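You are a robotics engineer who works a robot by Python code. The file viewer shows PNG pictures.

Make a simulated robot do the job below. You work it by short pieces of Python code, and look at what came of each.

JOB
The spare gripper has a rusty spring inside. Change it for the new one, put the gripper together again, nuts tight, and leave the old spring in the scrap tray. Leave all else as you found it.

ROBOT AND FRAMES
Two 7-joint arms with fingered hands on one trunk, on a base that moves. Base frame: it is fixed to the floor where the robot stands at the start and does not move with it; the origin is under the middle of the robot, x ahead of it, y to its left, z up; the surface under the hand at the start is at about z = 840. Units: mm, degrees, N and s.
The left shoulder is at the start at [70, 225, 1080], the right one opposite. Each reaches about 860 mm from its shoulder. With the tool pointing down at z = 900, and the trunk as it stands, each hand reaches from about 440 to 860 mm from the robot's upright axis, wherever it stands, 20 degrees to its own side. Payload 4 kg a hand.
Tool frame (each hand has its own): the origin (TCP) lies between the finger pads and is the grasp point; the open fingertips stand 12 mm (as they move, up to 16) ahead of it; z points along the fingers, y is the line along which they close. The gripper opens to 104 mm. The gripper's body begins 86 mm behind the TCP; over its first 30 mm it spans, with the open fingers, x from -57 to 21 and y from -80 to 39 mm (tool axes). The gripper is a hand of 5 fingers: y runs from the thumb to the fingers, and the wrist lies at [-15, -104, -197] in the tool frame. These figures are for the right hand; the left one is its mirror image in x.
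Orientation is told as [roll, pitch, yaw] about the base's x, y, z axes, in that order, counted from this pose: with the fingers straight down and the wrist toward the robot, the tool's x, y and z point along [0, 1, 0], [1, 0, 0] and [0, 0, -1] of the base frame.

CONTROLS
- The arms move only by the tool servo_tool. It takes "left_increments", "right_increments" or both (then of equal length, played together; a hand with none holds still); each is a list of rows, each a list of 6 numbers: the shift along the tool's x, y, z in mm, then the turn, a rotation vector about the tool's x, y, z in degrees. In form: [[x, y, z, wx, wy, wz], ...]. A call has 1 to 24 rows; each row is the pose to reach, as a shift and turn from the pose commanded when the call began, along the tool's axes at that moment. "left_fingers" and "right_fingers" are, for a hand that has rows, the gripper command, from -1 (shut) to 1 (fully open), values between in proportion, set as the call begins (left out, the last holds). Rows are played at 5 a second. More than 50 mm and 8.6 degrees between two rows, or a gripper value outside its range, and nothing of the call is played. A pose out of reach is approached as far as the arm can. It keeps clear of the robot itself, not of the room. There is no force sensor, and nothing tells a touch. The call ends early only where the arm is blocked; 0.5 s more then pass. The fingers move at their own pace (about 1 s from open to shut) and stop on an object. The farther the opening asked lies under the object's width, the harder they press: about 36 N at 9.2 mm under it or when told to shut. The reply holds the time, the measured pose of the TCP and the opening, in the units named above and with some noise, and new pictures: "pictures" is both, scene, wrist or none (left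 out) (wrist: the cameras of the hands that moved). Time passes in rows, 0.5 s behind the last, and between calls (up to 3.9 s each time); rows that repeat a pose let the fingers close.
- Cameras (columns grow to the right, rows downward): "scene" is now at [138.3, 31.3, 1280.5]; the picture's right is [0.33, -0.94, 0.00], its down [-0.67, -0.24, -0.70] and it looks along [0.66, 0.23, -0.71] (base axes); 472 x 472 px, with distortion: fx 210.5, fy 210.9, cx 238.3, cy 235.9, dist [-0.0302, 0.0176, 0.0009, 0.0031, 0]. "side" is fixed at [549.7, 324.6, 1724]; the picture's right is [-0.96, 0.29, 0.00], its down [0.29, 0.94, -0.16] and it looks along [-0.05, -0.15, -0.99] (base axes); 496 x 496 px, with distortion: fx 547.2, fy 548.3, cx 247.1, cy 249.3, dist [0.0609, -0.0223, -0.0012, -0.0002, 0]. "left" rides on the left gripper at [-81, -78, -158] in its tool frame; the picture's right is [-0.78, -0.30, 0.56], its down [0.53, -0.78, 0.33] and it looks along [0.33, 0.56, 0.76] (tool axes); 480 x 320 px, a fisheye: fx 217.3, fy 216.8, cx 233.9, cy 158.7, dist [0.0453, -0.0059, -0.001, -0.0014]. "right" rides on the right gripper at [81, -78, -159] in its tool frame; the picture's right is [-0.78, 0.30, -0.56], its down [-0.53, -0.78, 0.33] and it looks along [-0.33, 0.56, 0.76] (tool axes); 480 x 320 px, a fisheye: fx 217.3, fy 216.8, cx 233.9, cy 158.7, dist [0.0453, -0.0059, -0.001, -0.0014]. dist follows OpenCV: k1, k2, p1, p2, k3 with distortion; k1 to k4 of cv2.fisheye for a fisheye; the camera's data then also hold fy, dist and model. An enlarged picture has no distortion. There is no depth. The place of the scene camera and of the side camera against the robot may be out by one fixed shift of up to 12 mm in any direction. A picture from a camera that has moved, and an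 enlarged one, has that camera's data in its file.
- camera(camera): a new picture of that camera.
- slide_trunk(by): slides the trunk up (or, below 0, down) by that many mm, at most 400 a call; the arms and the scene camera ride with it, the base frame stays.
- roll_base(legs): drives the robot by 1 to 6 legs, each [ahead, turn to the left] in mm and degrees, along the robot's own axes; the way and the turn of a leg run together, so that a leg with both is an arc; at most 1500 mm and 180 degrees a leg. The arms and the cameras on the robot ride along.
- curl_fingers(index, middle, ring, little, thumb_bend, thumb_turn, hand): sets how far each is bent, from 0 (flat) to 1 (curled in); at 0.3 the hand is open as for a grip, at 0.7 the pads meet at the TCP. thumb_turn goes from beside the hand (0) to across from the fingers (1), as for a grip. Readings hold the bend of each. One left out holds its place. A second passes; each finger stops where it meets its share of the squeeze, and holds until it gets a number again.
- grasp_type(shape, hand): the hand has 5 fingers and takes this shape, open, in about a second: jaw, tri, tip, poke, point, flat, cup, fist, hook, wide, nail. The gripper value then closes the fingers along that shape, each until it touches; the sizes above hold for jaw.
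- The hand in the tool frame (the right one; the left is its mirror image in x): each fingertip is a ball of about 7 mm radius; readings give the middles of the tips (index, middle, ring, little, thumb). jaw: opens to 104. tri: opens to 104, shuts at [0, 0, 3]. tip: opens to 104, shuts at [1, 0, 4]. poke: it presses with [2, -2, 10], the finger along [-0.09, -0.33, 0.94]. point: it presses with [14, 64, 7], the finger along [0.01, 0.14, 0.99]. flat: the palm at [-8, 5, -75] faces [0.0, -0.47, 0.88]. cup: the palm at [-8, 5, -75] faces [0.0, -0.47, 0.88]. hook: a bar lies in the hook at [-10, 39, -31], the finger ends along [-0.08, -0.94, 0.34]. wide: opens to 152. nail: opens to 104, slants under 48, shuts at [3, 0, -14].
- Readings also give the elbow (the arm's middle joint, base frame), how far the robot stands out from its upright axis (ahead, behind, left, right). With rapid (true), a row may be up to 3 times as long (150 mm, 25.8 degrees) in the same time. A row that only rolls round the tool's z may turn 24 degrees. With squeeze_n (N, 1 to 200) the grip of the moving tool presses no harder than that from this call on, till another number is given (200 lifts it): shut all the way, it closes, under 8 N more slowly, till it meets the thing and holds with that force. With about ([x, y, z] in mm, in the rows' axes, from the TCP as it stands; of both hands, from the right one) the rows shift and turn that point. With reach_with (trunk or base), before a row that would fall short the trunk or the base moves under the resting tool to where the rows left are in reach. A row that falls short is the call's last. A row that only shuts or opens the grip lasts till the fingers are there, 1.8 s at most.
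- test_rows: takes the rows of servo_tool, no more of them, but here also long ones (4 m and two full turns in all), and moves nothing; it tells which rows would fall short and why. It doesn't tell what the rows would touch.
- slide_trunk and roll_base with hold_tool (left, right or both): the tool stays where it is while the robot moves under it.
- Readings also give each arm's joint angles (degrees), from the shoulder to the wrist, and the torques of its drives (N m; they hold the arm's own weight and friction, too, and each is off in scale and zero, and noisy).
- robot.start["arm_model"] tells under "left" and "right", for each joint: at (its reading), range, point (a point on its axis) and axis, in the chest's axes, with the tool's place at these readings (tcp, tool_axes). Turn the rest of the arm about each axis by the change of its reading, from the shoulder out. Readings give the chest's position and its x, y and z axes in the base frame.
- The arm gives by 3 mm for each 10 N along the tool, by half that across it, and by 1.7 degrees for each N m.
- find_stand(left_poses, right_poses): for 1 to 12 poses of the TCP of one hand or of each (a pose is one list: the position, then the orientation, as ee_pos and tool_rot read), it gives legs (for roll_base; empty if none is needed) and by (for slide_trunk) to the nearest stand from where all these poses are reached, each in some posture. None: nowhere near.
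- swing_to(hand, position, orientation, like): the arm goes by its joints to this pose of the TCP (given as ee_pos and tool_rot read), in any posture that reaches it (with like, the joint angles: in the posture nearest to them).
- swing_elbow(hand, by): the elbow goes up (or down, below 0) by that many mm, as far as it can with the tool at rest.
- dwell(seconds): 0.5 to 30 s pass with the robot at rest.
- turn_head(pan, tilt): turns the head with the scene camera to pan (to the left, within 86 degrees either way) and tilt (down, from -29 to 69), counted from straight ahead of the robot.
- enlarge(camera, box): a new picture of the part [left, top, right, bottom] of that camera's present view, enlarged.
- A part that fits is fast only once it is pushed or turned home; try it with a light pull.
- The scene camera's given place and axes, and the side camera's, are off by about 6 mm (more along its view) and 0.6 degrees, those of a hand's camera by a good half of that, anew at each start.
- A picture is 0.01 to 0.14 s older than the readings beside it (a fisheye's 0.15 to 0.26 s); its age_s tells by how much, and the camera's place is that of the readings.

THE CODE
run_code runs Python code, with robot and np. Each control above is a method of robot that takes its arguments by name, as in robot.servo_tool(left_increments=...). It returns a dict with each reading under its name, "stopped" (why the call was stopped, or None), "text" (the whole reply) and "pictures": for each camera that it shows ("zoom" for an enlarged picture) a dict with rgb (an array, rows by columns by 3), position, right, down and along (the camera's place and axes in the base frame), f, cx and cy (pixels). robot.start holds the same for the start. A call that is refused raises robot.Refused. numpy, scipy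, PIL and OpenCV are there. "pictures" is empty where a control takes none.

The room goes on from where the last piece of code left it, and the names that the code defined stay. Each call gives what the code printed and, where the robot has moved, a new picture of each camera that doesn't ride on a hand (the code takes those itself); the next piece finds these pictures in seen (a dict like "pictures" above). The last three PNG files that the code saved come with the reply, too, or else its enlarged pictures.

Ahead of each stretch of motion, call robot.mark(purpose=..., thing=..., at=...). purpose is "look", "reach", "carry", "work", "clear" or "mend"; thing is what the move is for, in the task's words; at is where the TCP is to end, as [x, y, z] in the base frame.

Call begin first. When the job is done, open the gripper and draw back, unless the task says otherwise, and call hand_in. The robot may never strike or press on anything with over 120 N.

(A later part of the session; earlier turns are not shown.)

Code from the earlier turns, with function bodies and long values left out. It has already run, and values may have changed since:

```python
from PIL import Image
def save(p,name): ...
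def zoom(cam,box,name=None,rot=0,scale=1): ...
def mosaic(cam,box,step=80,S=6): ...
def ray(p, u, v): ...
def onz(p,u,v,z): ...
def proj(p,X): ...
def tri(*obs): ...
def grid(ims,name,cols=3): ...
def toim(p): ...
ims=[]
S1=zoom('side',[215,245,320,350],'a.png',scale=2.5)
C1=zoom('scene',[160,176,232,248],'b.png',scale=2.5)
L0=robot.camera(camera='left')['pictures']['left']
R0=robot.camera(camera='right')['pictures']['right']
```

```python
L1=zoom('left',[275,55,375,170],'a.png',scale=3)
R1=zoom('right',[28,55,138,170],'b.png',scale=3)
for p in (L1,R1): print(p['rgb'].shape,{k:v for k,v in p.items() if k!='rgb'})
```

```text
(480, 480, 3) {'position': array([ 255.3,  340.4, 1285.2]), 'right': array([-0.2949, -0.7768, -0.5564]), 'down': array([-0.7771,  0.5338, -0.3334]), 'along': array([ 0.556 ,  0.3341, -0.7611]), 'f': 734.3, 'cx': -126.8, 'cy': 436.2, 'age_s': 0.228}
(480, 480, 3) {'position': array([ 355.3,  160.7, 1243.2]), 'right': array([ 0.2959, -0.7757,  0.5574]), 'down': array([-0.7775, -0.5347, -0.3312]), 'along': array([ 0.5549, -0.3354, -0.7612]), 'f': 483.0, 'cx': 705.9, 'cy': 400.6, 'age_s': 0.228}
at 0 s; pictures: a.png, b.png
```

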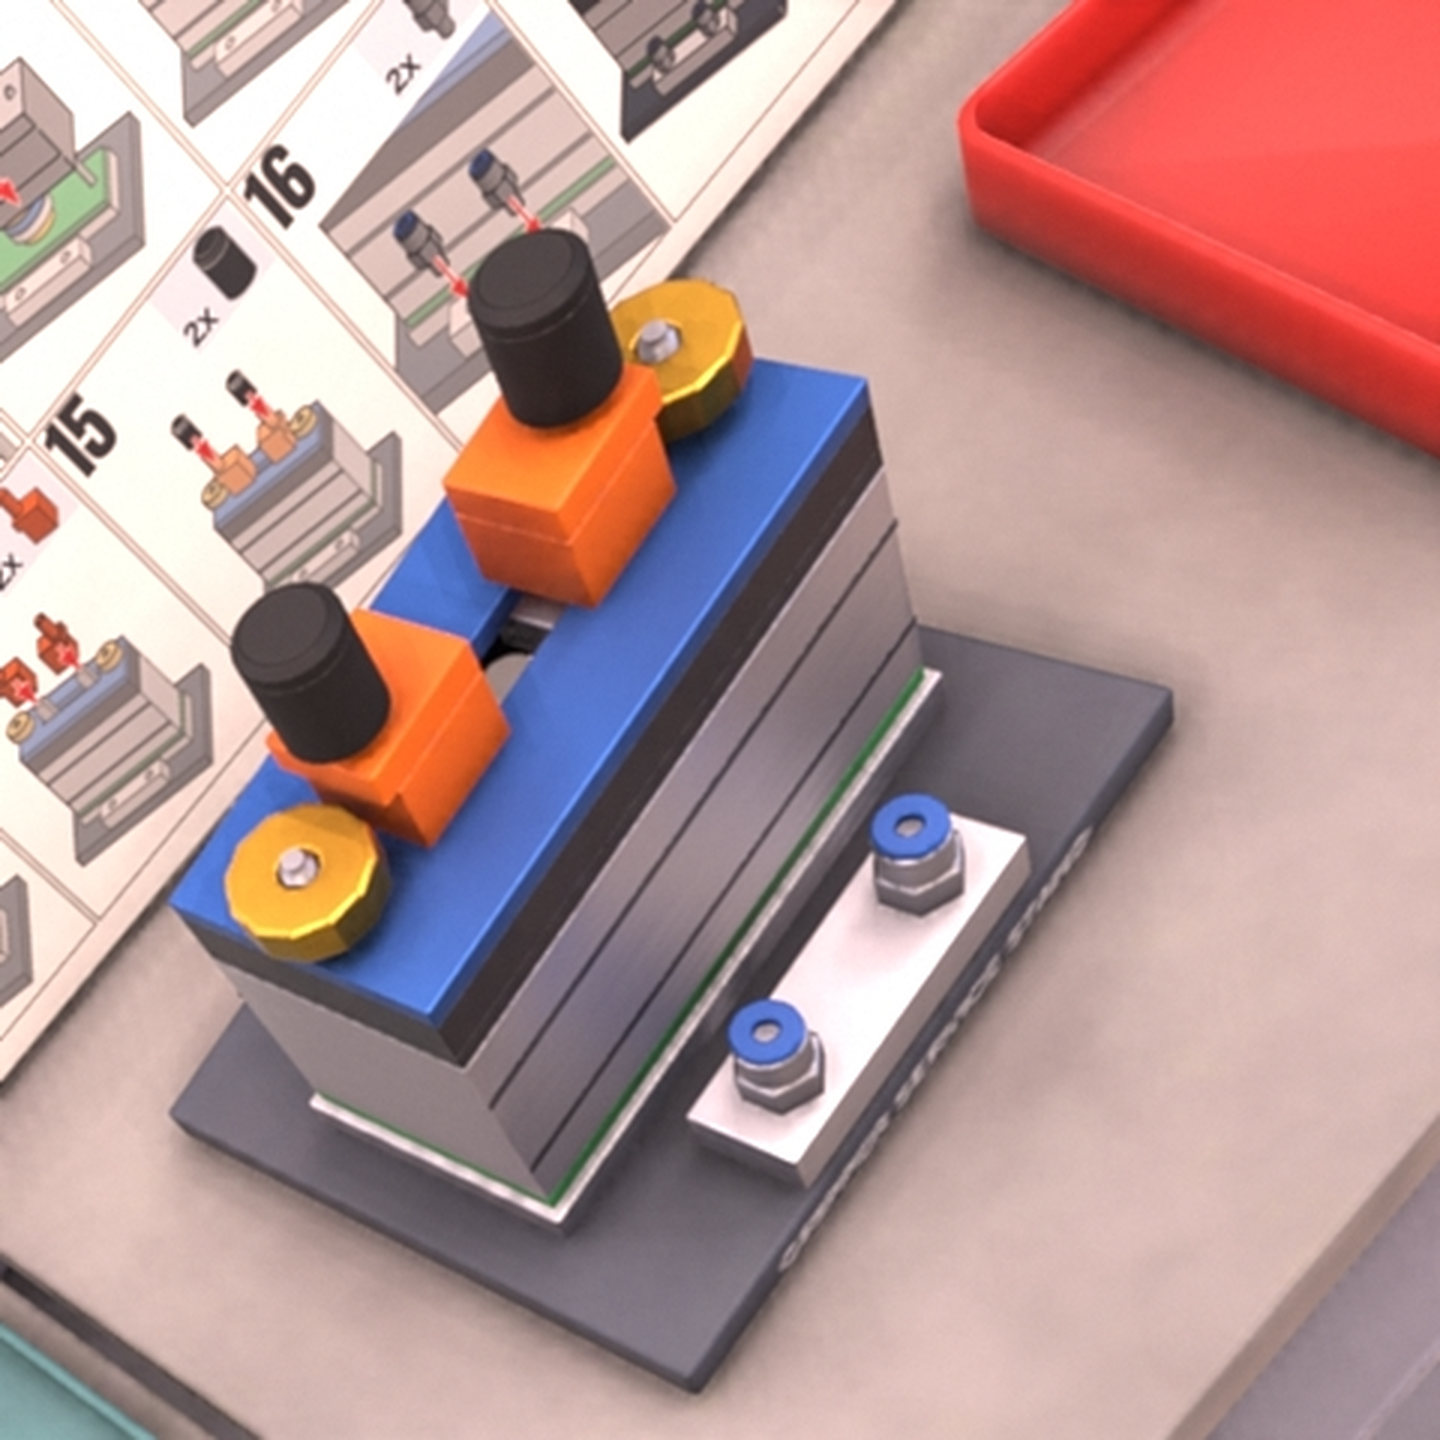

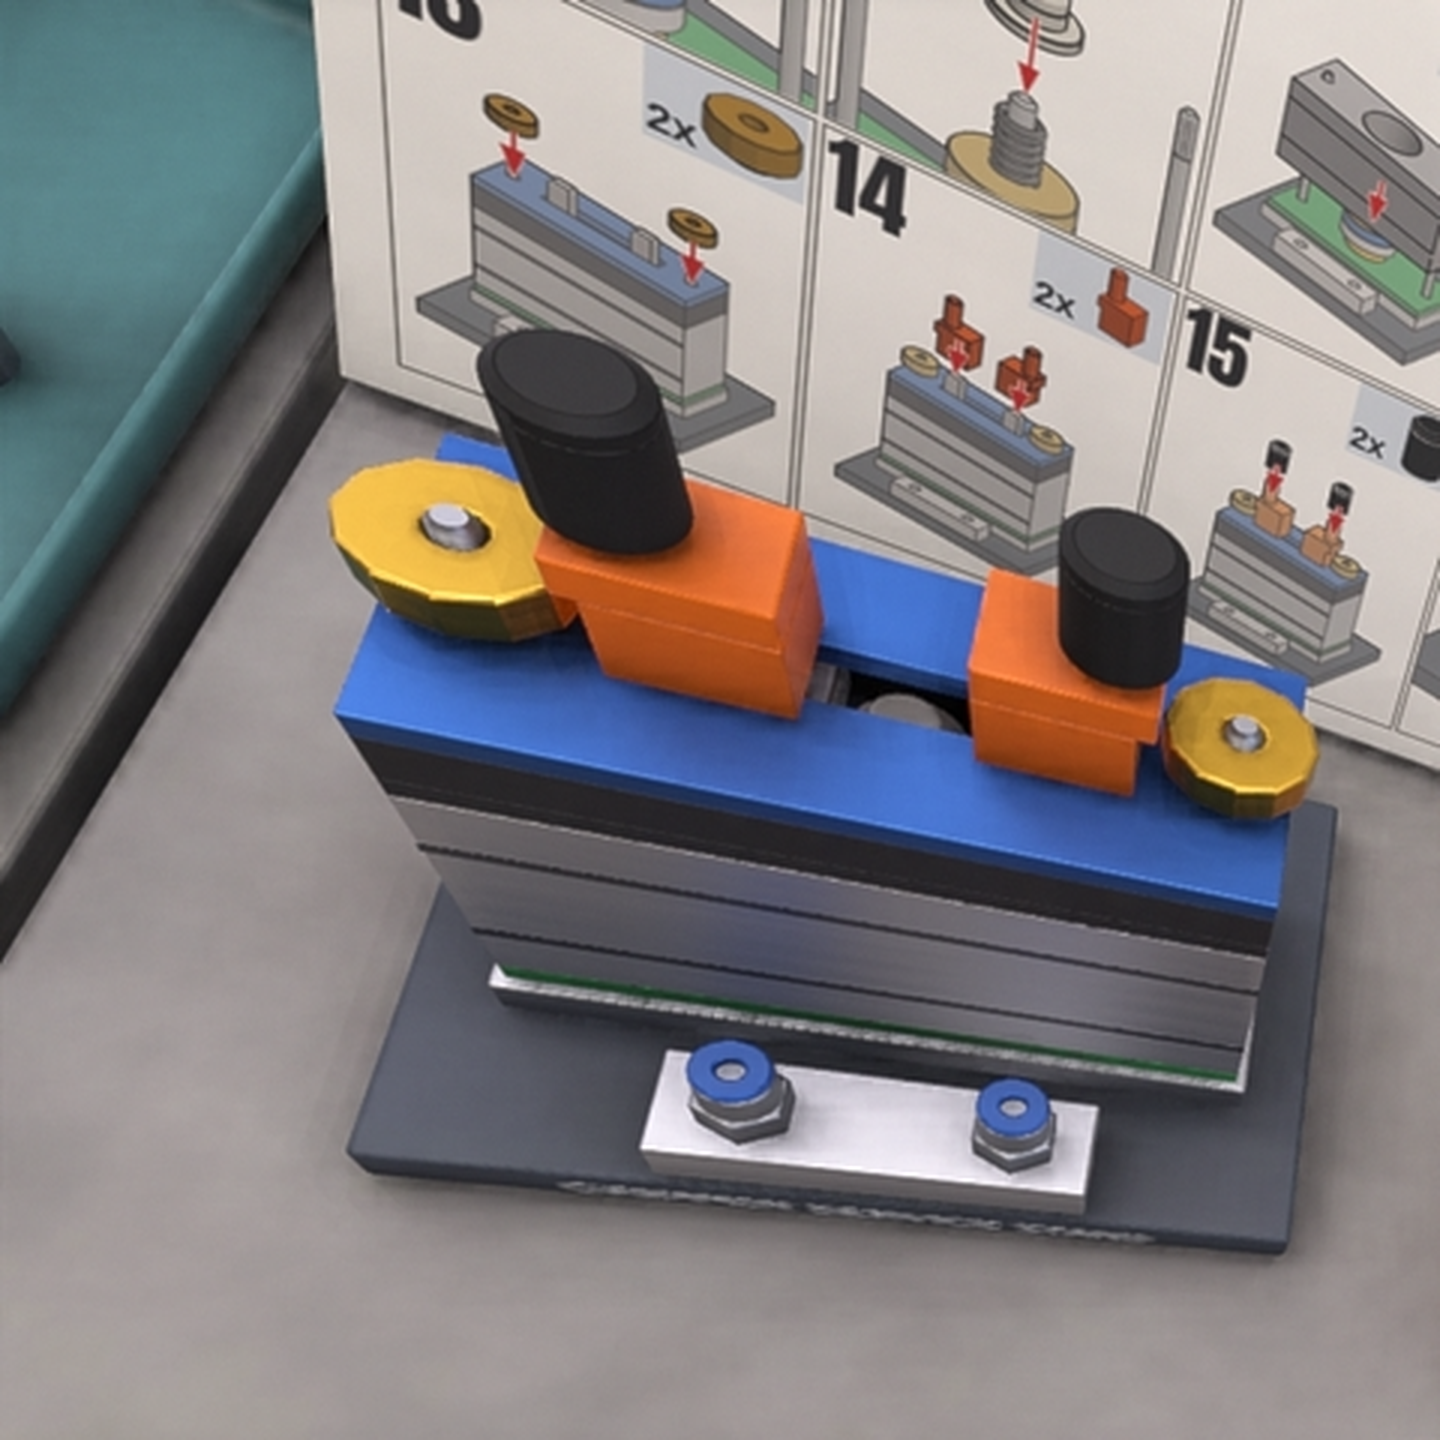

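```python
from scipy.optimize import least_squares
from scipy.spatial.transform import Rotation as Rot
OBS=[]  # (cam, pic, name, u, v, sigma px)
def add(cam,p,scale,d,sig=1.5):
    for n,(u,v) in d.items(): OBS.append((cam,p,n,(u+.5)/scale-.5,(v+.5)/scale-.5,sig/scale))
add('side',S1,2.5,dict(sL=(945,943),sR=(319,293),bFL=(1157,844),bFR=(431,92),bBL=(821,1171),bBR=(96,411),fL=(1008,506),fR=(769,261),tL=(850,804),tR=(444,381),wFL=(1124,541),wFR=(744,150),jLif=(778,624),jRif=(628,467),jLib=(634,765),jRib=(490,598),jLof=(940,793),jRof=(468,301),jLob=(802,925),jRob=(331,432)),2)
add('scene',C1,2.5,dict(sL=(163,354),sR=(868,303),bFL=(105,570),bFR=(953,498),fL=(451,964),fR=(735,937),tL=(246,115),tR=(704,84),wFL=(383,1110),wFR=(841,1068),jLif=(423,300),jRif=(593,287),jLib=(427,232),jRib=(591,218),jLof=(233,316),jRof=(776,275),hFL=(141,684),hFR=(963,617),gFL=(232,968),gFR=(987,900)),2)
add('left',L1,3,dict(sL=(295,860),sR=(655,331),bFL=(431,1016),bFR=(866,378),bBL=(171,903),fL=(766,1031),fR=(909,825),tL=(283,633),tR=(527,273),wFL=(797,1163),wFR=(1026,838),jLif=(470,641),jRif=(556,513),jRib=(444,482),jLof=(377,778),jRof=(653,369),hFL=(465,1067),hFR=(883,466),pFL=(697,1378),pFR=(1171,690),pBL=(171,1112)),2)
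add('right',R1,3,dict(sL=(447,517),sR=(1243,727),bFL=(334,713),bFR=(1277,908),bBL=(443,433),bBR=(1305,668),fL=(731,1071),fR=(1013,1107),tL=(565,380),tR=(1123,549),wFL=(641,1148),wFR=(1086,1194),jLif=(775,618),jRif=(968,668),jLib=(802,512),jRib=(992,571),jLof=(535,555),jRof=(1160,710),hFL=(390,797),hFR=(1262,960),pFL=(348,1152),pFR=(1286,1243),pBR=(1337,806)),2)
CAMS=['side','scene','left','right']
CORR={c:np.zeros(6) for c in CAMS}
def camM(p):
    M=np.array([p['right'],p['down'],p['along']],float).T
    U,_,Vt=np.linalg.svd(M);return U@Vt
def corr(cam,p,c=None):
    c=CORR[cam] if c is None else c
    M=camM(p); q=dict(p)
    q['position']=np.array(p['position'])+M@c[:3]
    M2=M@Rot.from_rotvec(np.radians(c[3:])).as_matrix()
    q['right'],q['down'],q['along']=M2.T
    return q
names=sorted({o[2] for o in OBS})
for n in names:
    ob=[(o[1],o[3],o[4]) for o in OBS if o[2]==n]
    if len(ob)>1:
        X,e=tri(*ob);print(n,X.round(1),np.round(e,1))
```

```text
bBL [501.  353.9 958. ] [5.4 3.  2.7]
bBR [556.2 243.9 964.2] [4.9 4.9]
bFL [452.6 328.5 961.3] [4.6 3.1 4.9 2. ]
bFR [509.1 219.5 959.8] [5.4 5.8 5.8 4.7]
fL [450.4 283.  897.2] [5.3 2.8 4.9 2.9]
fR [470.5 244.3 896.5] [5.6 3.8 5.1 3.8]
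hFL [453.  330.3 938.3] [3.8 2.5 1.6]
hFR [510.6 221.8 934.7] [6.9 3.3 3.8]
jLib [509.2 300.3 991.9] [3.1 2.4 5.2]
jLif [489.9 292.3 989.9] [4.4 6.  6.4 3.2]
jLof [477.7 315.5 990.4] [4.3 5.1 5.7 2.6]
jRib [520.  280.5 988.4] [5.  5.7 5.8 3.9]
jRif [501.  271.  989.6] [4.9 6.6 6.8 3.8]
jRof [513.5 247.7 989.4] [5.  6.5 6.8 3.8]
pFL [413.6 328.9 861.1] [0.7 0.7]
pFR [483.3 194.4 859.1] [0.1 0.1]
sL [481.1 332.1 978.8] [4.7 4.  5.1 2.6]
sR [528.9 240.6 976.9] [5.3 5.9 5.7 4.8]
tL [ 490.1  314.9 1016.5] [4.8 5.4 6.1 3.2]
tR [ 519.4  258.4 1015.9] [5.1 6.2 6.1 4.4]
wFL [434.9 290.4 876.9] [5.  2.5 4.5 2.7]
wFR [467.7 227.1 875.1] [5.7 4.1 5.2 4.1]
at 0 s; pictures: none, as the robot has not moved
```

```python
S2=zoom('side',[0,0,270,270],'a.png',scale=3)
C2=zoom('scene',[235,150,472,290],'b.png',scale=3)
R2=zoom('right',[130,0,330,215],'c.png',scale=3)
```

```text
at 0 s; pictures: a.png, b.png, c.png
```

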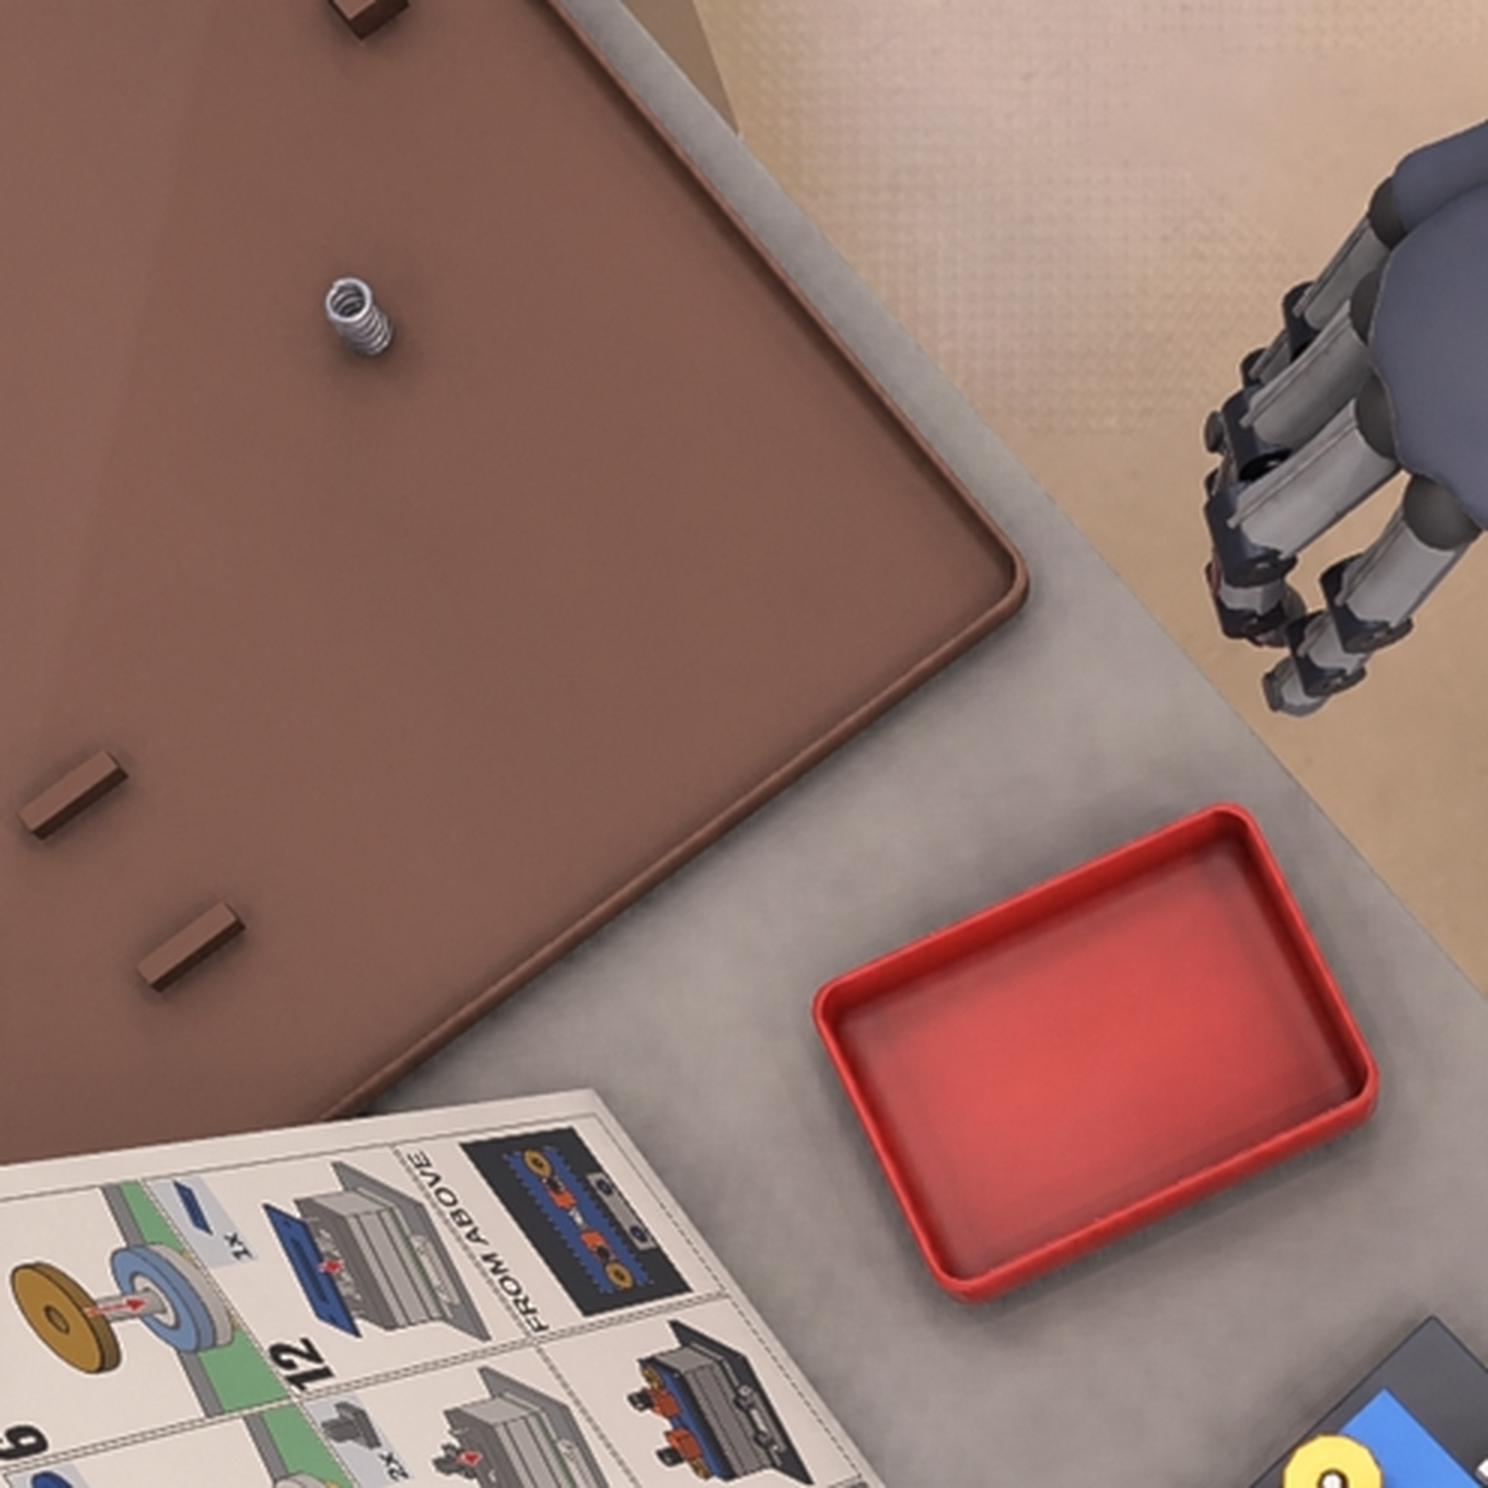

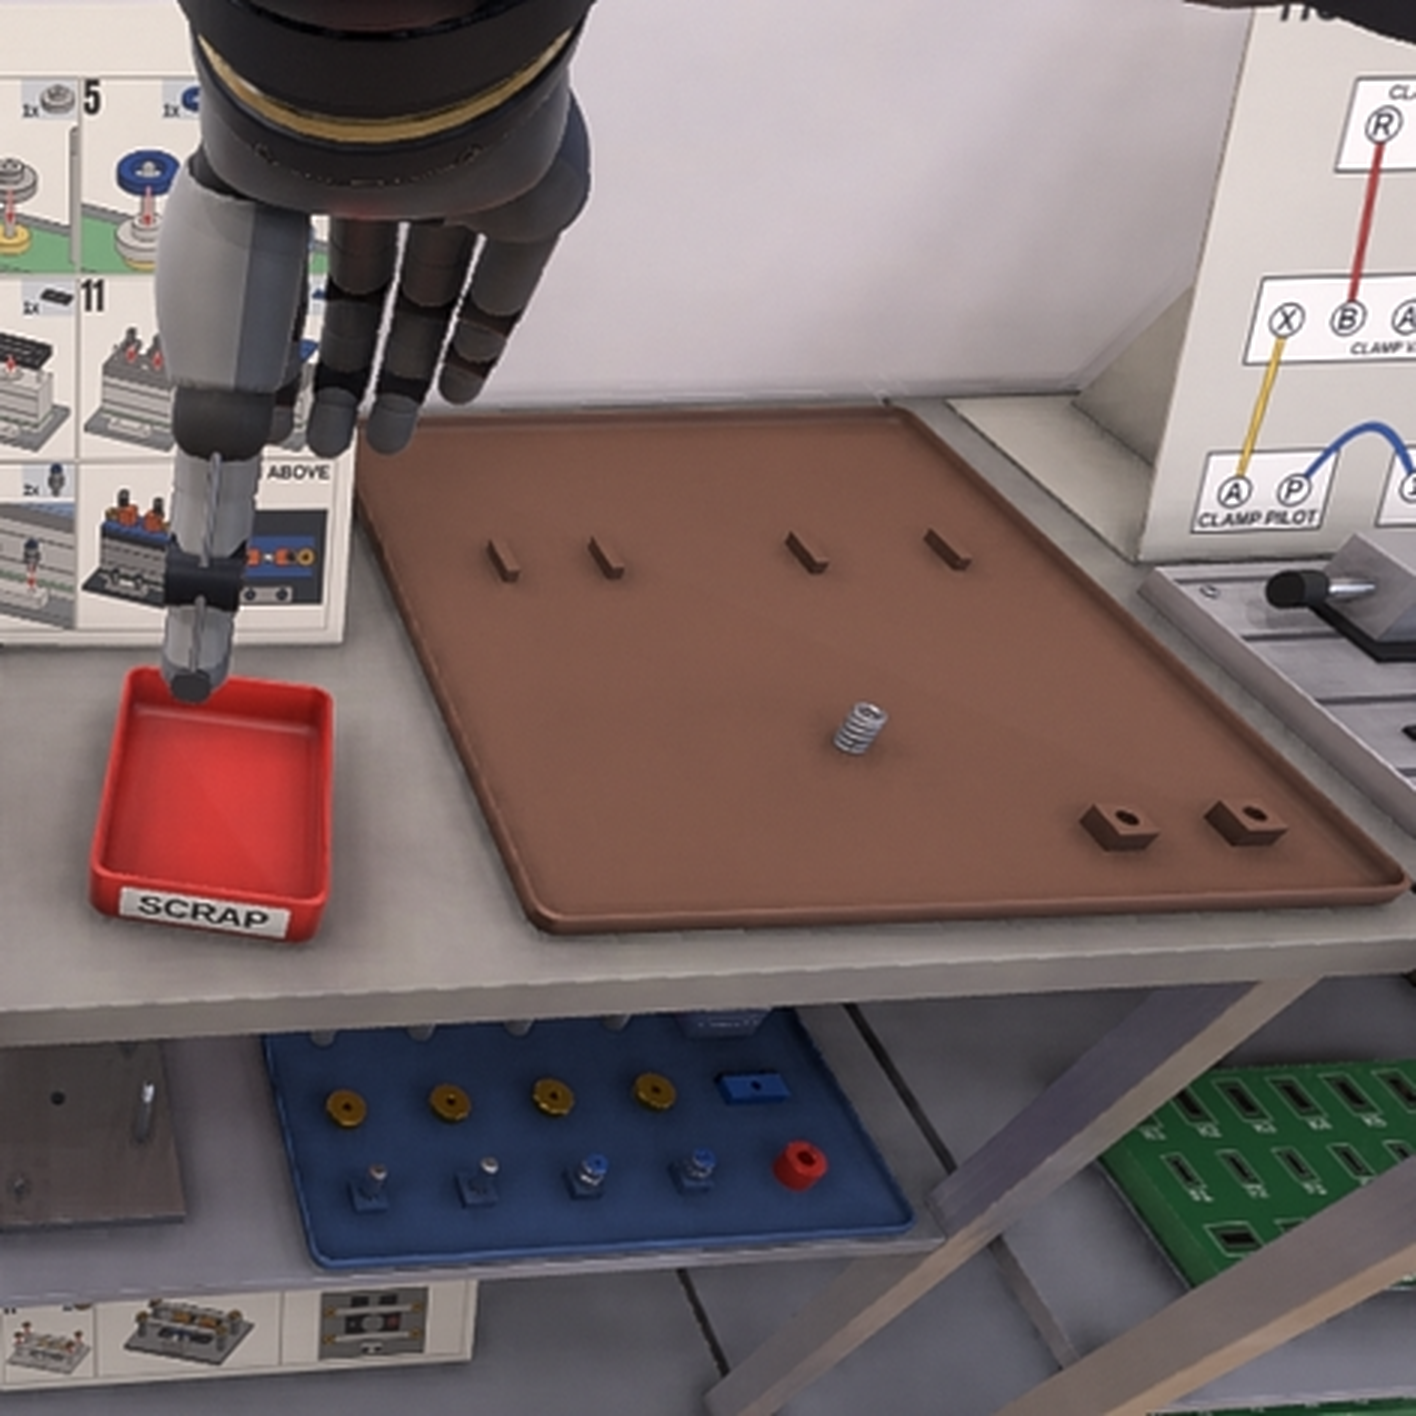

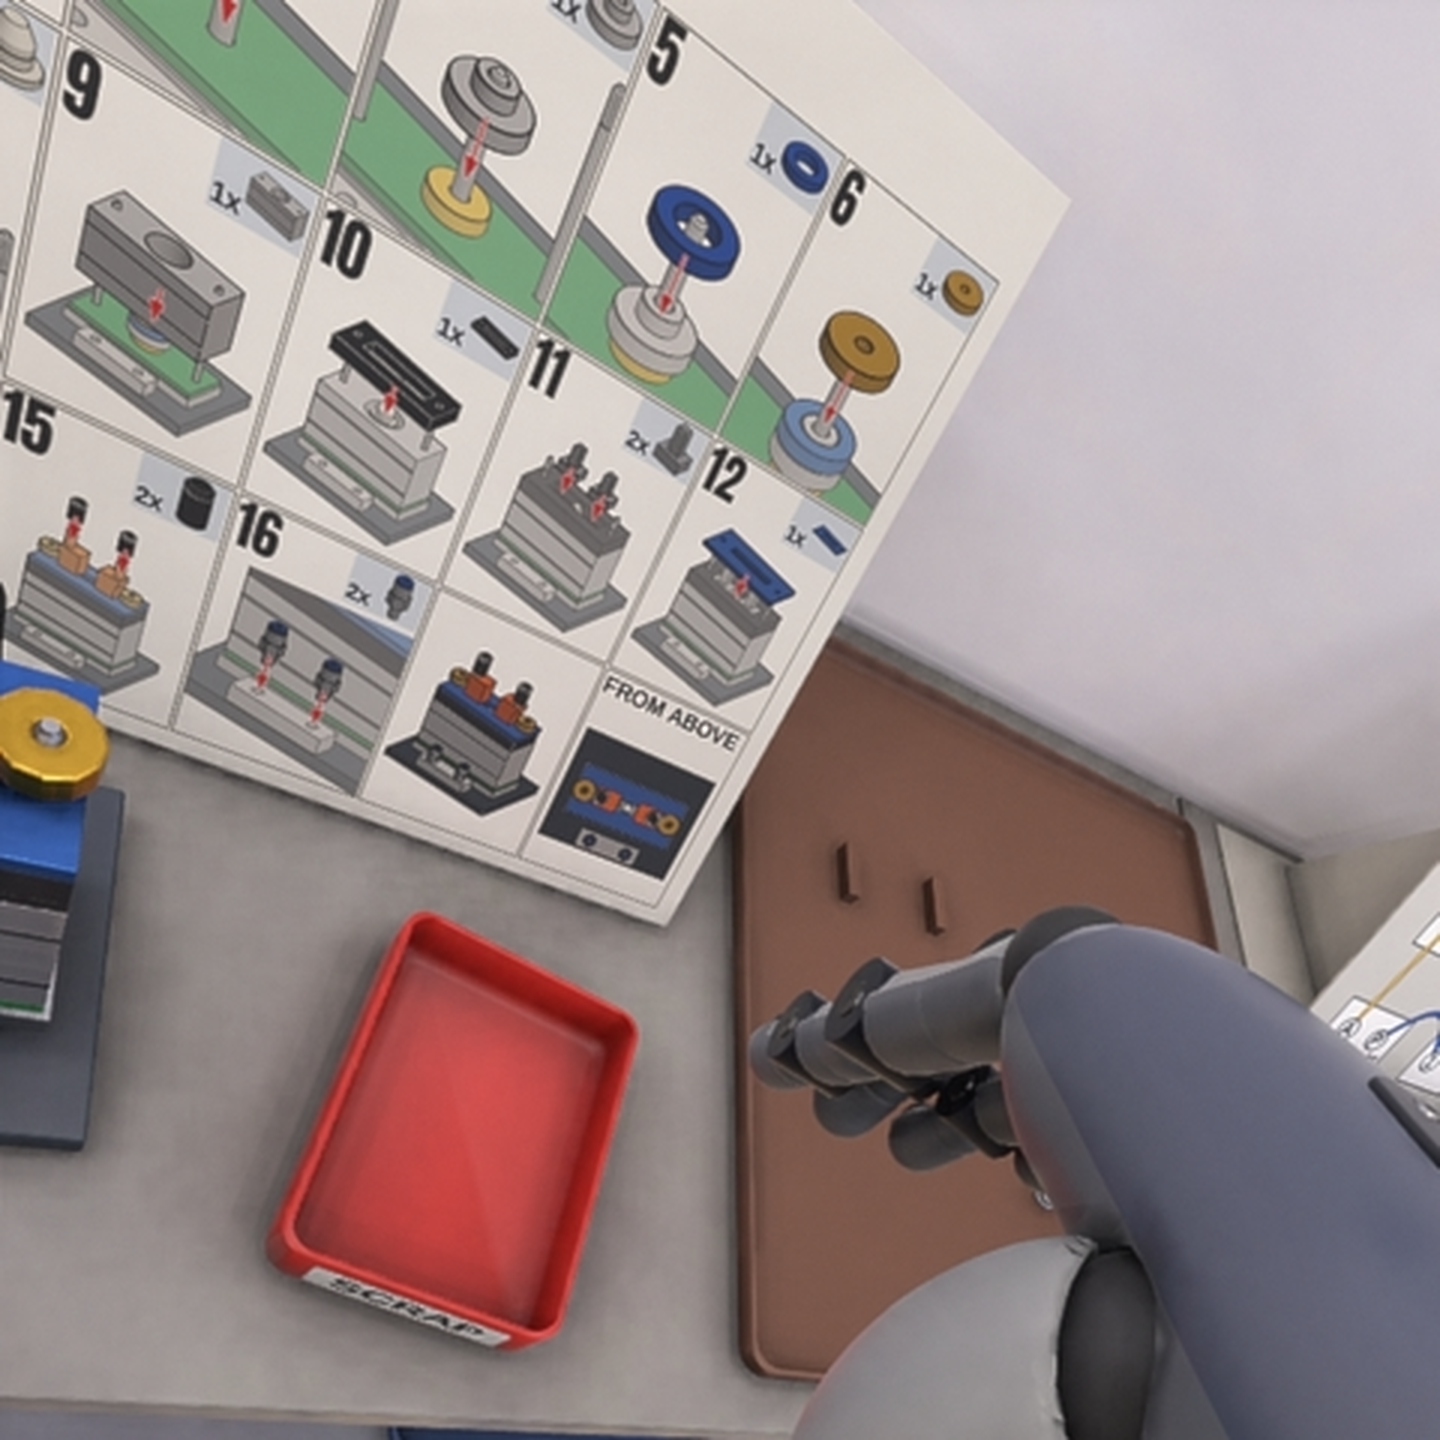

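```python
add('side',S2,3,dict(brdBR=(598,1114),faTR=(458,1141),faBR=(572,1127),faBL=(694,1297),faTL=(578,1315),spr=(348,302),bar1=(224,906),pFR=(1436,1317)),2)
add('scene',C2,3,dict(brdBR=(333,627),faTR=(327,509),faBR=(318,604),spr=(871,711),bar1=(510,571),blk1=(1127,817),blk2=(1255,814)),2)
add('right',R2,3,dict(brdBR=(657,906),faTR=(714,780),faBR=(667,879),faBL=(538,832),faTL=(577,728),brdTR=(1071,202)),2)
R0m=np.array([[0,1,0],[1,0,0],[0,0,-1.]]).T
def rotm(rpy): return Rot.from_euler('xyz',rpy,degrees=True).as_matrix()@R0m
def rpy(M): return Rot.from_matrix(M@R0m.T).as_euler('xyz',degrees=True)
def tipsW(r,h): return np.array(r[h+'_ee_pos'])+np.array(r[h+'_fingertips'])@rotm(r[h+'_tool_rot']).T
KNOWN={}
T=tipsW(robot.start,'right')
for i,n in enumerate(['ri','rm','rr','rl','rt']): KNOWN[n]=(T[i],0.7)
add('right',R2,3,dict(ri=(779,1057),rm=(849,1103),rr=(920,1139)),4)
add('scene',C2,3,dict(rm=(329,431),rr=(390,429),rl=(462,380),rt=(190,672)),4)
add('side',S2,3,dict(ri=(1298,688)),5)
LEVEL=[['sL','sR'],['bFL','bFR','bBL','bBR'],['fL','fR'],['tL','tR'],['wFL','wFR'],['jLif','jRif','jLib','jRib','jLof','jRof'],['hFL','hFR'],['pFL','pFR'],['faTR','faTL'],['faBR','faBL']]
VERT=[['bFL','hFL'],['bFR','hFR']]
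PRI={'side':[8,8,9,.45,.45,.45],'scene':[8,8,9,.45,.45,.45],'left':[2,2,3,.25,.25,.25],'right':[2,2,3,.25,.25,.25]}
def BA(verbose=True):
    from collections import Counter
    cnt=Counter(o[2] for o in OBS)
    names=[n for n in sorted(cnt) if cnt[n]>1 or n in KNOWN]
    X0=[]
    for n in names:
        X0.append(KNOWN[n][0] if n in KNOWN else tri(*[(corr(o[0],o[1]),o[3],o[4]) for o in OBS if o[2]==n])[0])
    ix={n:i for i,n in enumerate(names)}
    groups={}
    for o in OBS:
        if o[2] in ix: groups.setdefault(id(o[1]),[]).append(o)
    def res(x):
        C={c:x[6*i:6*i+6] for i,c in enumerate(CAMS)};X=x[24:].reshape(-1,3)
        r=[]
        for g in groups.values():
            q=corr(g[0][0],g[0][1],C[g[0][0]])
            uv=proj(q,X[[ix[o[2]] for o in g]])
            r+=list(((uv-np.array([[o[3],o[4]] for o in g]))/np.array([[o[5]] for o in g])).ravel())
        for c in CAMS: r+=list(C[c]/np.array(PRI[c]))
        for n,(P,s) in KNOWN.items():
            if n in ix: r+=list((X[ix[n]]-P)/s)
        for L in LEVEL:
            z=np.array([X[ix[n],2] for n in L if n in ix]);r+=list((z-z.mean())/0.2)
        for a,b in VERT: r+=list((X[ix[a],:2]-X[ix[b],:2])/0.3)
        return np.array(r)
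    s=least_squares(res,np.r_[np.concatenate([CORR[c] for c in CAMS]),np.ravel(X0)],loss='soft_l1')
    for i,c in enumerate(CAMS): CORR[c]=s.x[6*i:6*i+6].copy()
    cov=np.linalg.inv(s.jac.T@s.jac);sd=np.sqrt(np.diag(cov))
    P={n:s.x[24+3*i:27+3*i] for n,i in ix.items()}
    if verbose:
        print('rms',np.sqrt(np.mean(s.fun**2)))
        for c in CAMS: print(c,CORR[c].round(2))
        for n,i in ix.items(): print(n,P[n].round(1),sd[24+3*i:27+3*i].round(1))
    return P
P=BA()
```

```text
rms 1.092244419845674
side [-0.4   4.54  6.22 -0.33  0.01 -0.42]
scene [-7.11  2.49 17.68 -0.04  0.08 -0.17]
left [-0.98 -2.36 -2.06  0.01 -0.07 -0.  ]
right [ 3.29 -1.56  1.66 -0.04  0.03 -0.06]
bBL [505.  356.2 955.3] [1.4 1.9 1.8]
bBR [561.2 247.2 955.3] [1.4 1.3 1.8]
bFL [456.1 331.2 955.1] [1.3 1.8 1.9]
bFR [512.2 221.8 955.2] [1.2 1.1 1.8]
bar1 [792.1 -25.1 856.3] [3.2 2.  3.4]
brdBR [702.6  66.1 857.4] [2.5 1.3 3. ]
fL [453.6 285.3 891.3] [1.3 1.5 2.3]
fR [473.6 246.5 891.3] [1.2 1.3 2.3]
faBL [687.9 128.  867.1] [2.4 1.3 2.9]
faBR [709.   71.  867.1] [2.5 1.3 2.9]
faTL [712.1 134.4 908.8] [2.5 1.2 2.6]
faTR [732.1  79.4 908.8] [2.6 1.3 2.6]
hFL [456.3 331.1 932.6] [1.3 1.8 2. ]
hFR [512.1 221.9 932.5] [1.3 1.1 2. ]
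jLib [513.4 305.5 982.7] [1.3 1.6 1.7]
jLif [493.6 295.  983.1] [1.2 1.5 1.7]
jLof [481.6 318.5 983.2] [1.2 1.7 1.7]
jRib [523.7 283.1 983. ] [1.3 1.5 1.7]
jRif [504.6 273.5 983.1] [1.2 1.4 1.7]
jRof [516.9 250.  983.2] [1.3 1.2 1.7]
pFL [417.1 328.  857.4] [1.4 1.9 2.7]
pFR [487.3 192.1 857.4] [1.3 1.1 2.7]
ri [ 492.2   84.7 1080.4] [0.6 0.6 0.7]
rl [ 491.7   35.7 1102.6] [0.7 0.7 0.6]
rm [ 492.8   67.5 1080.2] [0.6 0.6 0.6]
rr [ 493.2   50.7 1083.2] [0.7 0.6 0.7]
rt [ 375.6   79.5 1080.2] [0.9 0.7 0.9]
sL [484.9 335.1 972.1] [1.3 1.8 1.8]
sR [532.1 243.  972. ] [1.3 1.2 1.8]
spr [ 710.5 -192.   868.5] [2.7 2.7 2.9]
tL [ 493.7  317.6 1010.5] [1.2 1.7 1.5]
tR [ 522.9  260.8 1010.6] [1.2 1.3 1.5]
wFL [438.1 292.8 870.8] [1.3 1.6 2.5]
wFR [470.5 229.3 870.7] [1.3 1.2 2.5]
at 0 s; pictures: none, as the robot has not moved
```

```python
r=robot.camera(camera='right'); print(r['text']); print(r.keys())
r=robot.camera(camera='right'); print(r['text'])
CMD={h:[np.array(robot.start[h+'_ee_pos'],float),rotm(robot.start[h+'_tool_rot'])] for h in ('left','right')}
def row(h,pos,M):
    p0,M0=CMD[h]
    return list(map(float,np.r_[M0.T@(np.array(pos)-p0),Rot.from_matrix(M0.T@M).as_rotvec(degrees=True)]))
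def Y(yaw): return rotm([0,0,yaw])
for h in ('right','left'):
  for nm in ('sL','sR'):
    for seq in ([27,60,90,120,150,175],[27,0,-30,-60,-90,-120,-150]):
        rows=[row(h,[*P[nm][:2],965],Y(y)) for y in seq]
        t=robot.test_rows(**{h+'_increments':rows})
        print(h,nm,seq,t['text'])
```

```text
taken
dict_keys(['stopped', 'text', 'taken', 'pictures'])
taken
right sL [27, 60, 90, 120, 150, 175] right hand would fall short: row 1, 2, 3, 4, 5, 6 (row 1: the arm would meet the robot's body; short by 78.0 mm and 8.0 degrees; no clear posture reaches the last pose from here; with reach_with the robot looks for a place from which the rows are in reach)
right fingertips at the last pose, as now bent (base frame): [[426.0, 335.0, 962.0], [426.0, 352.0, 961.0], [427.0, 369.0, 965.0], [431.0, 383.0, 984.0], [543.0, 331.0, 963.0]]
right sL [27, 0, -30, -60, -90, -120, -150] right hand would fall short: row 1, 2, 3, 4, 5, 6, 7 (row 1: the arm would meet the robot's body; short by 78.0 mm and 8.0 degrees; no clear posture reaches the last pose from here; with reach_with the robot looks for a place from which the rows are in reach)
right fingertips at the last pose, as now bent (base frame): [[437.0, 301.0, 962.0], [427.0, 316.0, 961.0], [419.0, 330.0, 965.0], [413.0, 344.0, 984.0], [535.0, 365.0, 963.0]]
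right sR [27, 60, 90, 120, 150, 175] right hand would fall short: row 3, 4, 5, 6 (row 3: joint 7 at its end (1 is at the shoulder); short by 0.0 mm and 25.0 degrees; no clear posture reaches the last pose from here; with reach_with the robot looks for a place from which the rows are in reach)
right fingertips at the last pose, as now bent (base frame): [[473.0, 243.0, 962.0], [473.0, 260.0, 961.0], [475.0, 277.0, 965.0], [478.0, 291.0, 984.0], [590.0, 239.0, 963.0]]
right sR [27, 0, -30, -60, -90, -120, -150] right hand would fall short: row 2, 3, 4, 5, 6, 7 (row 2: the arm would meet the robot's body; short by 0.0 mm and 8.0 degrees; no clear posture reaches the last pose from here; with reach_with the robot looks for a place from which the rows are in reach)
right fingertips at the last pose, as now bent (base frame): [[484.0, 209.0, 962.0], [475.0, 224.0, 961.0], [466.0, 238.0, 965.0], [460.0, 252.0, 984.0], [582.0, 273.0, 963.0]]
left sL [27, 60, 90, 120, 150, 175] left hand would fall short: row 5, 6 (row 5: joint 2, 7 at its end (1 is at the shoulder); short by 1.0 mm and 8.0 degrees; another posture of the arm reaches the last pose; with reach_with the robot looks for a place from which the rows are in reach)
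left fingertips at the last pose, as now bent (base frame): [[428.0, 346.0, 962.0], [426.0, 329.0, 961.0], [423.0, 312.0, 965.0], [425.0, 297.0, 984.0], [544.0, 330.0, 963.0]]
left sL [27, 0, -30, -60, -90, -120, -150] every row is in reach
left fingertips at the last pose, as now bent (base frame): [[432.0, 311.0, 962.0], [440.0, 296.0, 961.0], [447.0, 281.0, 965.0], [457.0, 269.0, 984.0], [536.0, 365.0, 963.0]]
left sR [27, 60, 90, 120, 150, 175] left hand would fall short: row 5, 6 (row 5: joint 3, 7 at its end (1 is at the shoulder); short by 1.0 mm and 4.0 degrees; another posture of the arm reaches the last pose; with reach_with the robot looks for a place from which the rows are in reach)
left fingertips at the last pose, as now bent (base frame): [[475.0, 254.0, 962.0], [473.0, 237.0, 961.0], [470.0, 220.0, 965.0], [472.0, 205.0, 984.0], [591.0, 238.0, 963.0]]
left sR [27, 0, -30, -60, -90, -120, -150] every row is in reach
left fingertips at the last pose, as now bent (base frame): [[479.0, 219.0, 962.0], [487.0, 204.0, 961.0], [495.0, 189.0, 965.0], [505.0, 177.0, 984.0], [584.0, 272.0, 963.0]]
at 0 s; pictures: scene, side
```

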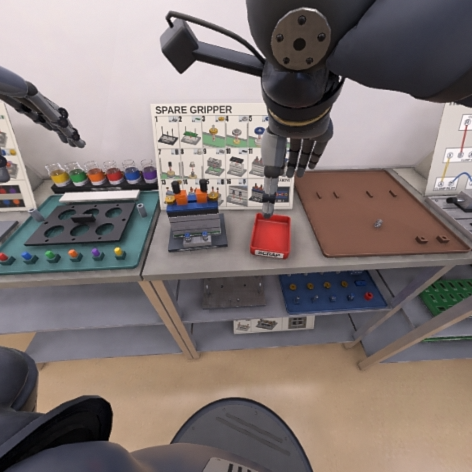

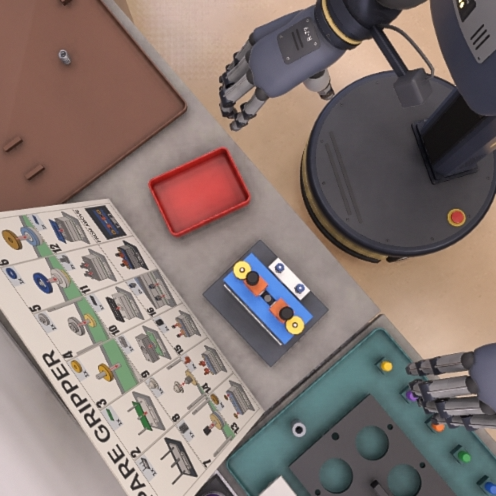

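```python
import re,time
def Rz(a): return Rot.from_euler('z',a,degrees=True).as_matrix()
def firstshort(h,poses):
    t=robot.test_rows(**{h+'_increments':[row(h,p,M) for p,M in poses]})['text']
    m=re.search(r'\(row (\d+): ([^;]*);',t)
    return (int(m.group(1))-1,m.group(2)) if m else (len(poses),'ok')
t0=time.time()
for head,back,dz in [(20,0,0),(20,0,120),(30,0,0),(30,0,120),(20,60,0)]:
  for h in ('right','left'):
    out=[]
    for nm in ('sL','sR'):
        p=Rz(-head)@np.array([*P[nm][:2],965-dz])+[back,0,0]
        rr=[]
        for sg in (1,-1):
            seq=[27-head+sg*15*k for k in range(12)]
            n,why=firstshort(h,[(p,Y(y)) for y in seq])
            rr.append((seq[n-1]+head if n else None,why[:22]))
        out.append(rr)
    print(head,back,dz,h,out)
print(time.time()-t0)
```

```text
20 0 0 right [[(72, 'joint 7 at its end (1 '), (-18, 'the arm would meet the')], [(72, 'joint 7 at its end (1 '), (-63, 'the arm would meet the')]]
20 0 0 left [[(27, 'the arm would meet the'), (-138, 'ok')], [(None, 'the arm would meet the'), (None, 'the arm would meet the')]]
20 0 120 right [[(72, 'joint 7 at its end (1 '), (-18, 'the arm would meet the')], [(72, 'joint 7 at its end (1 '), (-63, 'the arm would meet the')]]
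20 0 120 left [[(42, 'the arm would meet the'), (-138, 'ok')], [(None, 'joint 1, 2 at its end '), (None, 'joint 1, 2 at its end ')]]
30 0 0 right [[(87, 'joint 7 at its end (1 '), (-48, 'the arm would meet the')], [(72, 'joint 7 at its end (1 '), (-93, 'joint 3, 6 at its end ')]]
30 0 0 left [[(None, 'the arm would meet the'), (None, 'the arm would meet the')], [(None, 'the arm would meet the'), (None, 'the arm would meet the')]]
30 0 120 right [[(87, 'joint 7 at its end (1 '), (-48, 'the arm would meet the')], [(72, 'joint 7 at its end (1 '), (-123, 'joint 3, 6 at its end ')]]
30 0 120 left [[(None, 'joint 1, 2 at its end '), (None, 'joint 1, 2 at its end ')], [(None, 'the arm would meet the'), (None, 'the arm would meet the')]]
20 60 0 right [[(72, 'joint 7 at its end (1 '), (-3, 'the arm would meet the')], [(57, 'joint 7 at its end (1 '), (-33, 'the arm would meet the')]]
20 60 0 left [[(132, 'the arm would meet the'), (-108, 'joint 6 at its end (1 ')], [(None, 'the arm would meet the'), (None, 'the arm would meet the')]]
23.51611590385437
at 0 s; pictures: scene, side
```

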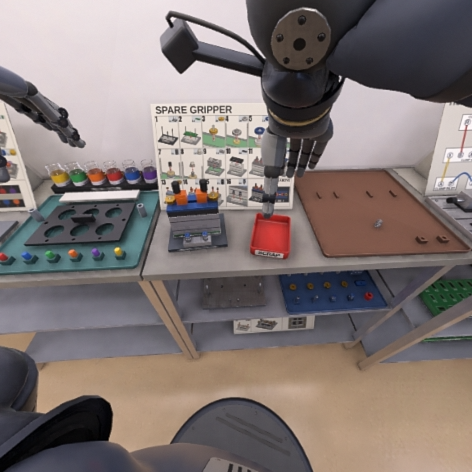

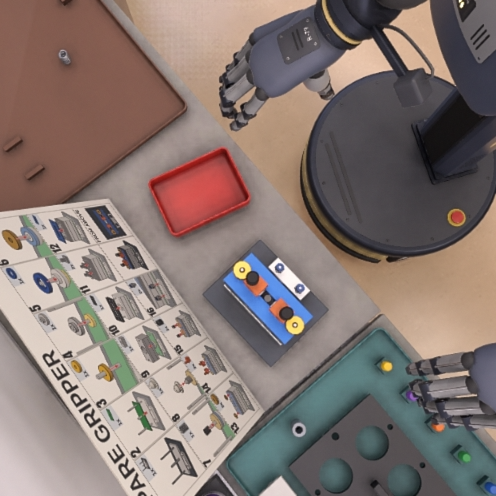

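```python
s2=corr('side',S2);c2=corr('scene',C2)
def o3(p,u,v,z,s=3): return onz(p,(u+.5)/s-.5,(v+.5)/s-.5,z).round(1)
print('tray',[o3(s2,*x,875) for x in [(815,1000),(1240,800),(1380,1090),(960,1305)]])
print('mat',[o3(s2,*x,853) for x in [(1030,590),(330,1115),(540,0)]])
print('table edge',[o3(s2,*x,849) for x in [(625,0),(1487,995)]])
print('blocks',[o3(c2,*x,860) for x in [(1127,817),(1255,814)]])
print('bars',[o3(s2,*x,856) for x in [(224,906),(140,972),(108,755),(22,818)]])
r2=corr('right',R2)
# board plane
n=np.cross(P['faTL']-P['faBL'],P['faBR']-P['faBL']);n/=np.linalg.norm(n);print('board n',n)
o,d=ray(r2,1071/3,202/3);print('brd TR',o+d*((P['faBL']-o)@n)/(d@n))
CEN=(P['sL']+P['sR'])/2
print(CEN,(CEN-P['faBL'])@n)
for y in (30,45,60):
    print(y,firstshort('right',[([500,200,1050],Y(y*.7)),([*CEN[:2],1020],Y(y)),([*CEN[:2],910],Y(y))]))
for y in (0,30,45):
    print('spr',y,firstshort('right',[([710,-192,950],Y(y)),([710,-192,860],Y(y))]))
```

```text
tray [array([632.,  57., 875.]), array([499.3,  34.4, 875. ]), array([485.1, 128. , 875. ]), array([615.8, 153.9, 875. ])]
mat [array([539.9, -53.8, 853. ]), array([778.1,  43.2, 853. ]), array([ 633.2, -281.3,  853. ])]
table edge [array([ 608.4, -276.6,  849. ]), array([444.7, 103.3, 849. ])]
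blocks [array([ 682.4, -298.3,  860. ]), array([ 704. , -353.4,  860. ])]
bars [array([792.3, -25.6, 856. ]), array([820.3, -13.1, 856. ]), array([814.5, -80.3, 856. ]), array([843. , -68.6, 856. ])]
board n [ 0.80459632  0.2977221  -0.51379599]
brd TR [ 848.31818302  106.35088839 1105.82976388]
[508.51178763 289.04684852 972.09088588] -150.29985018119584
30 (1, "the arm would meet the robot's body")
45 (3, 'ok')
60 (3, 'ok')
spr 0 (2, 'ok')
spr 30 (0, 'joint 7 at its end (1 is at the shoulder)')
spr 45 (0, 'joint 7 at its end (1 is at the shoulder)')
at 0 s; pictures: scene, side
```

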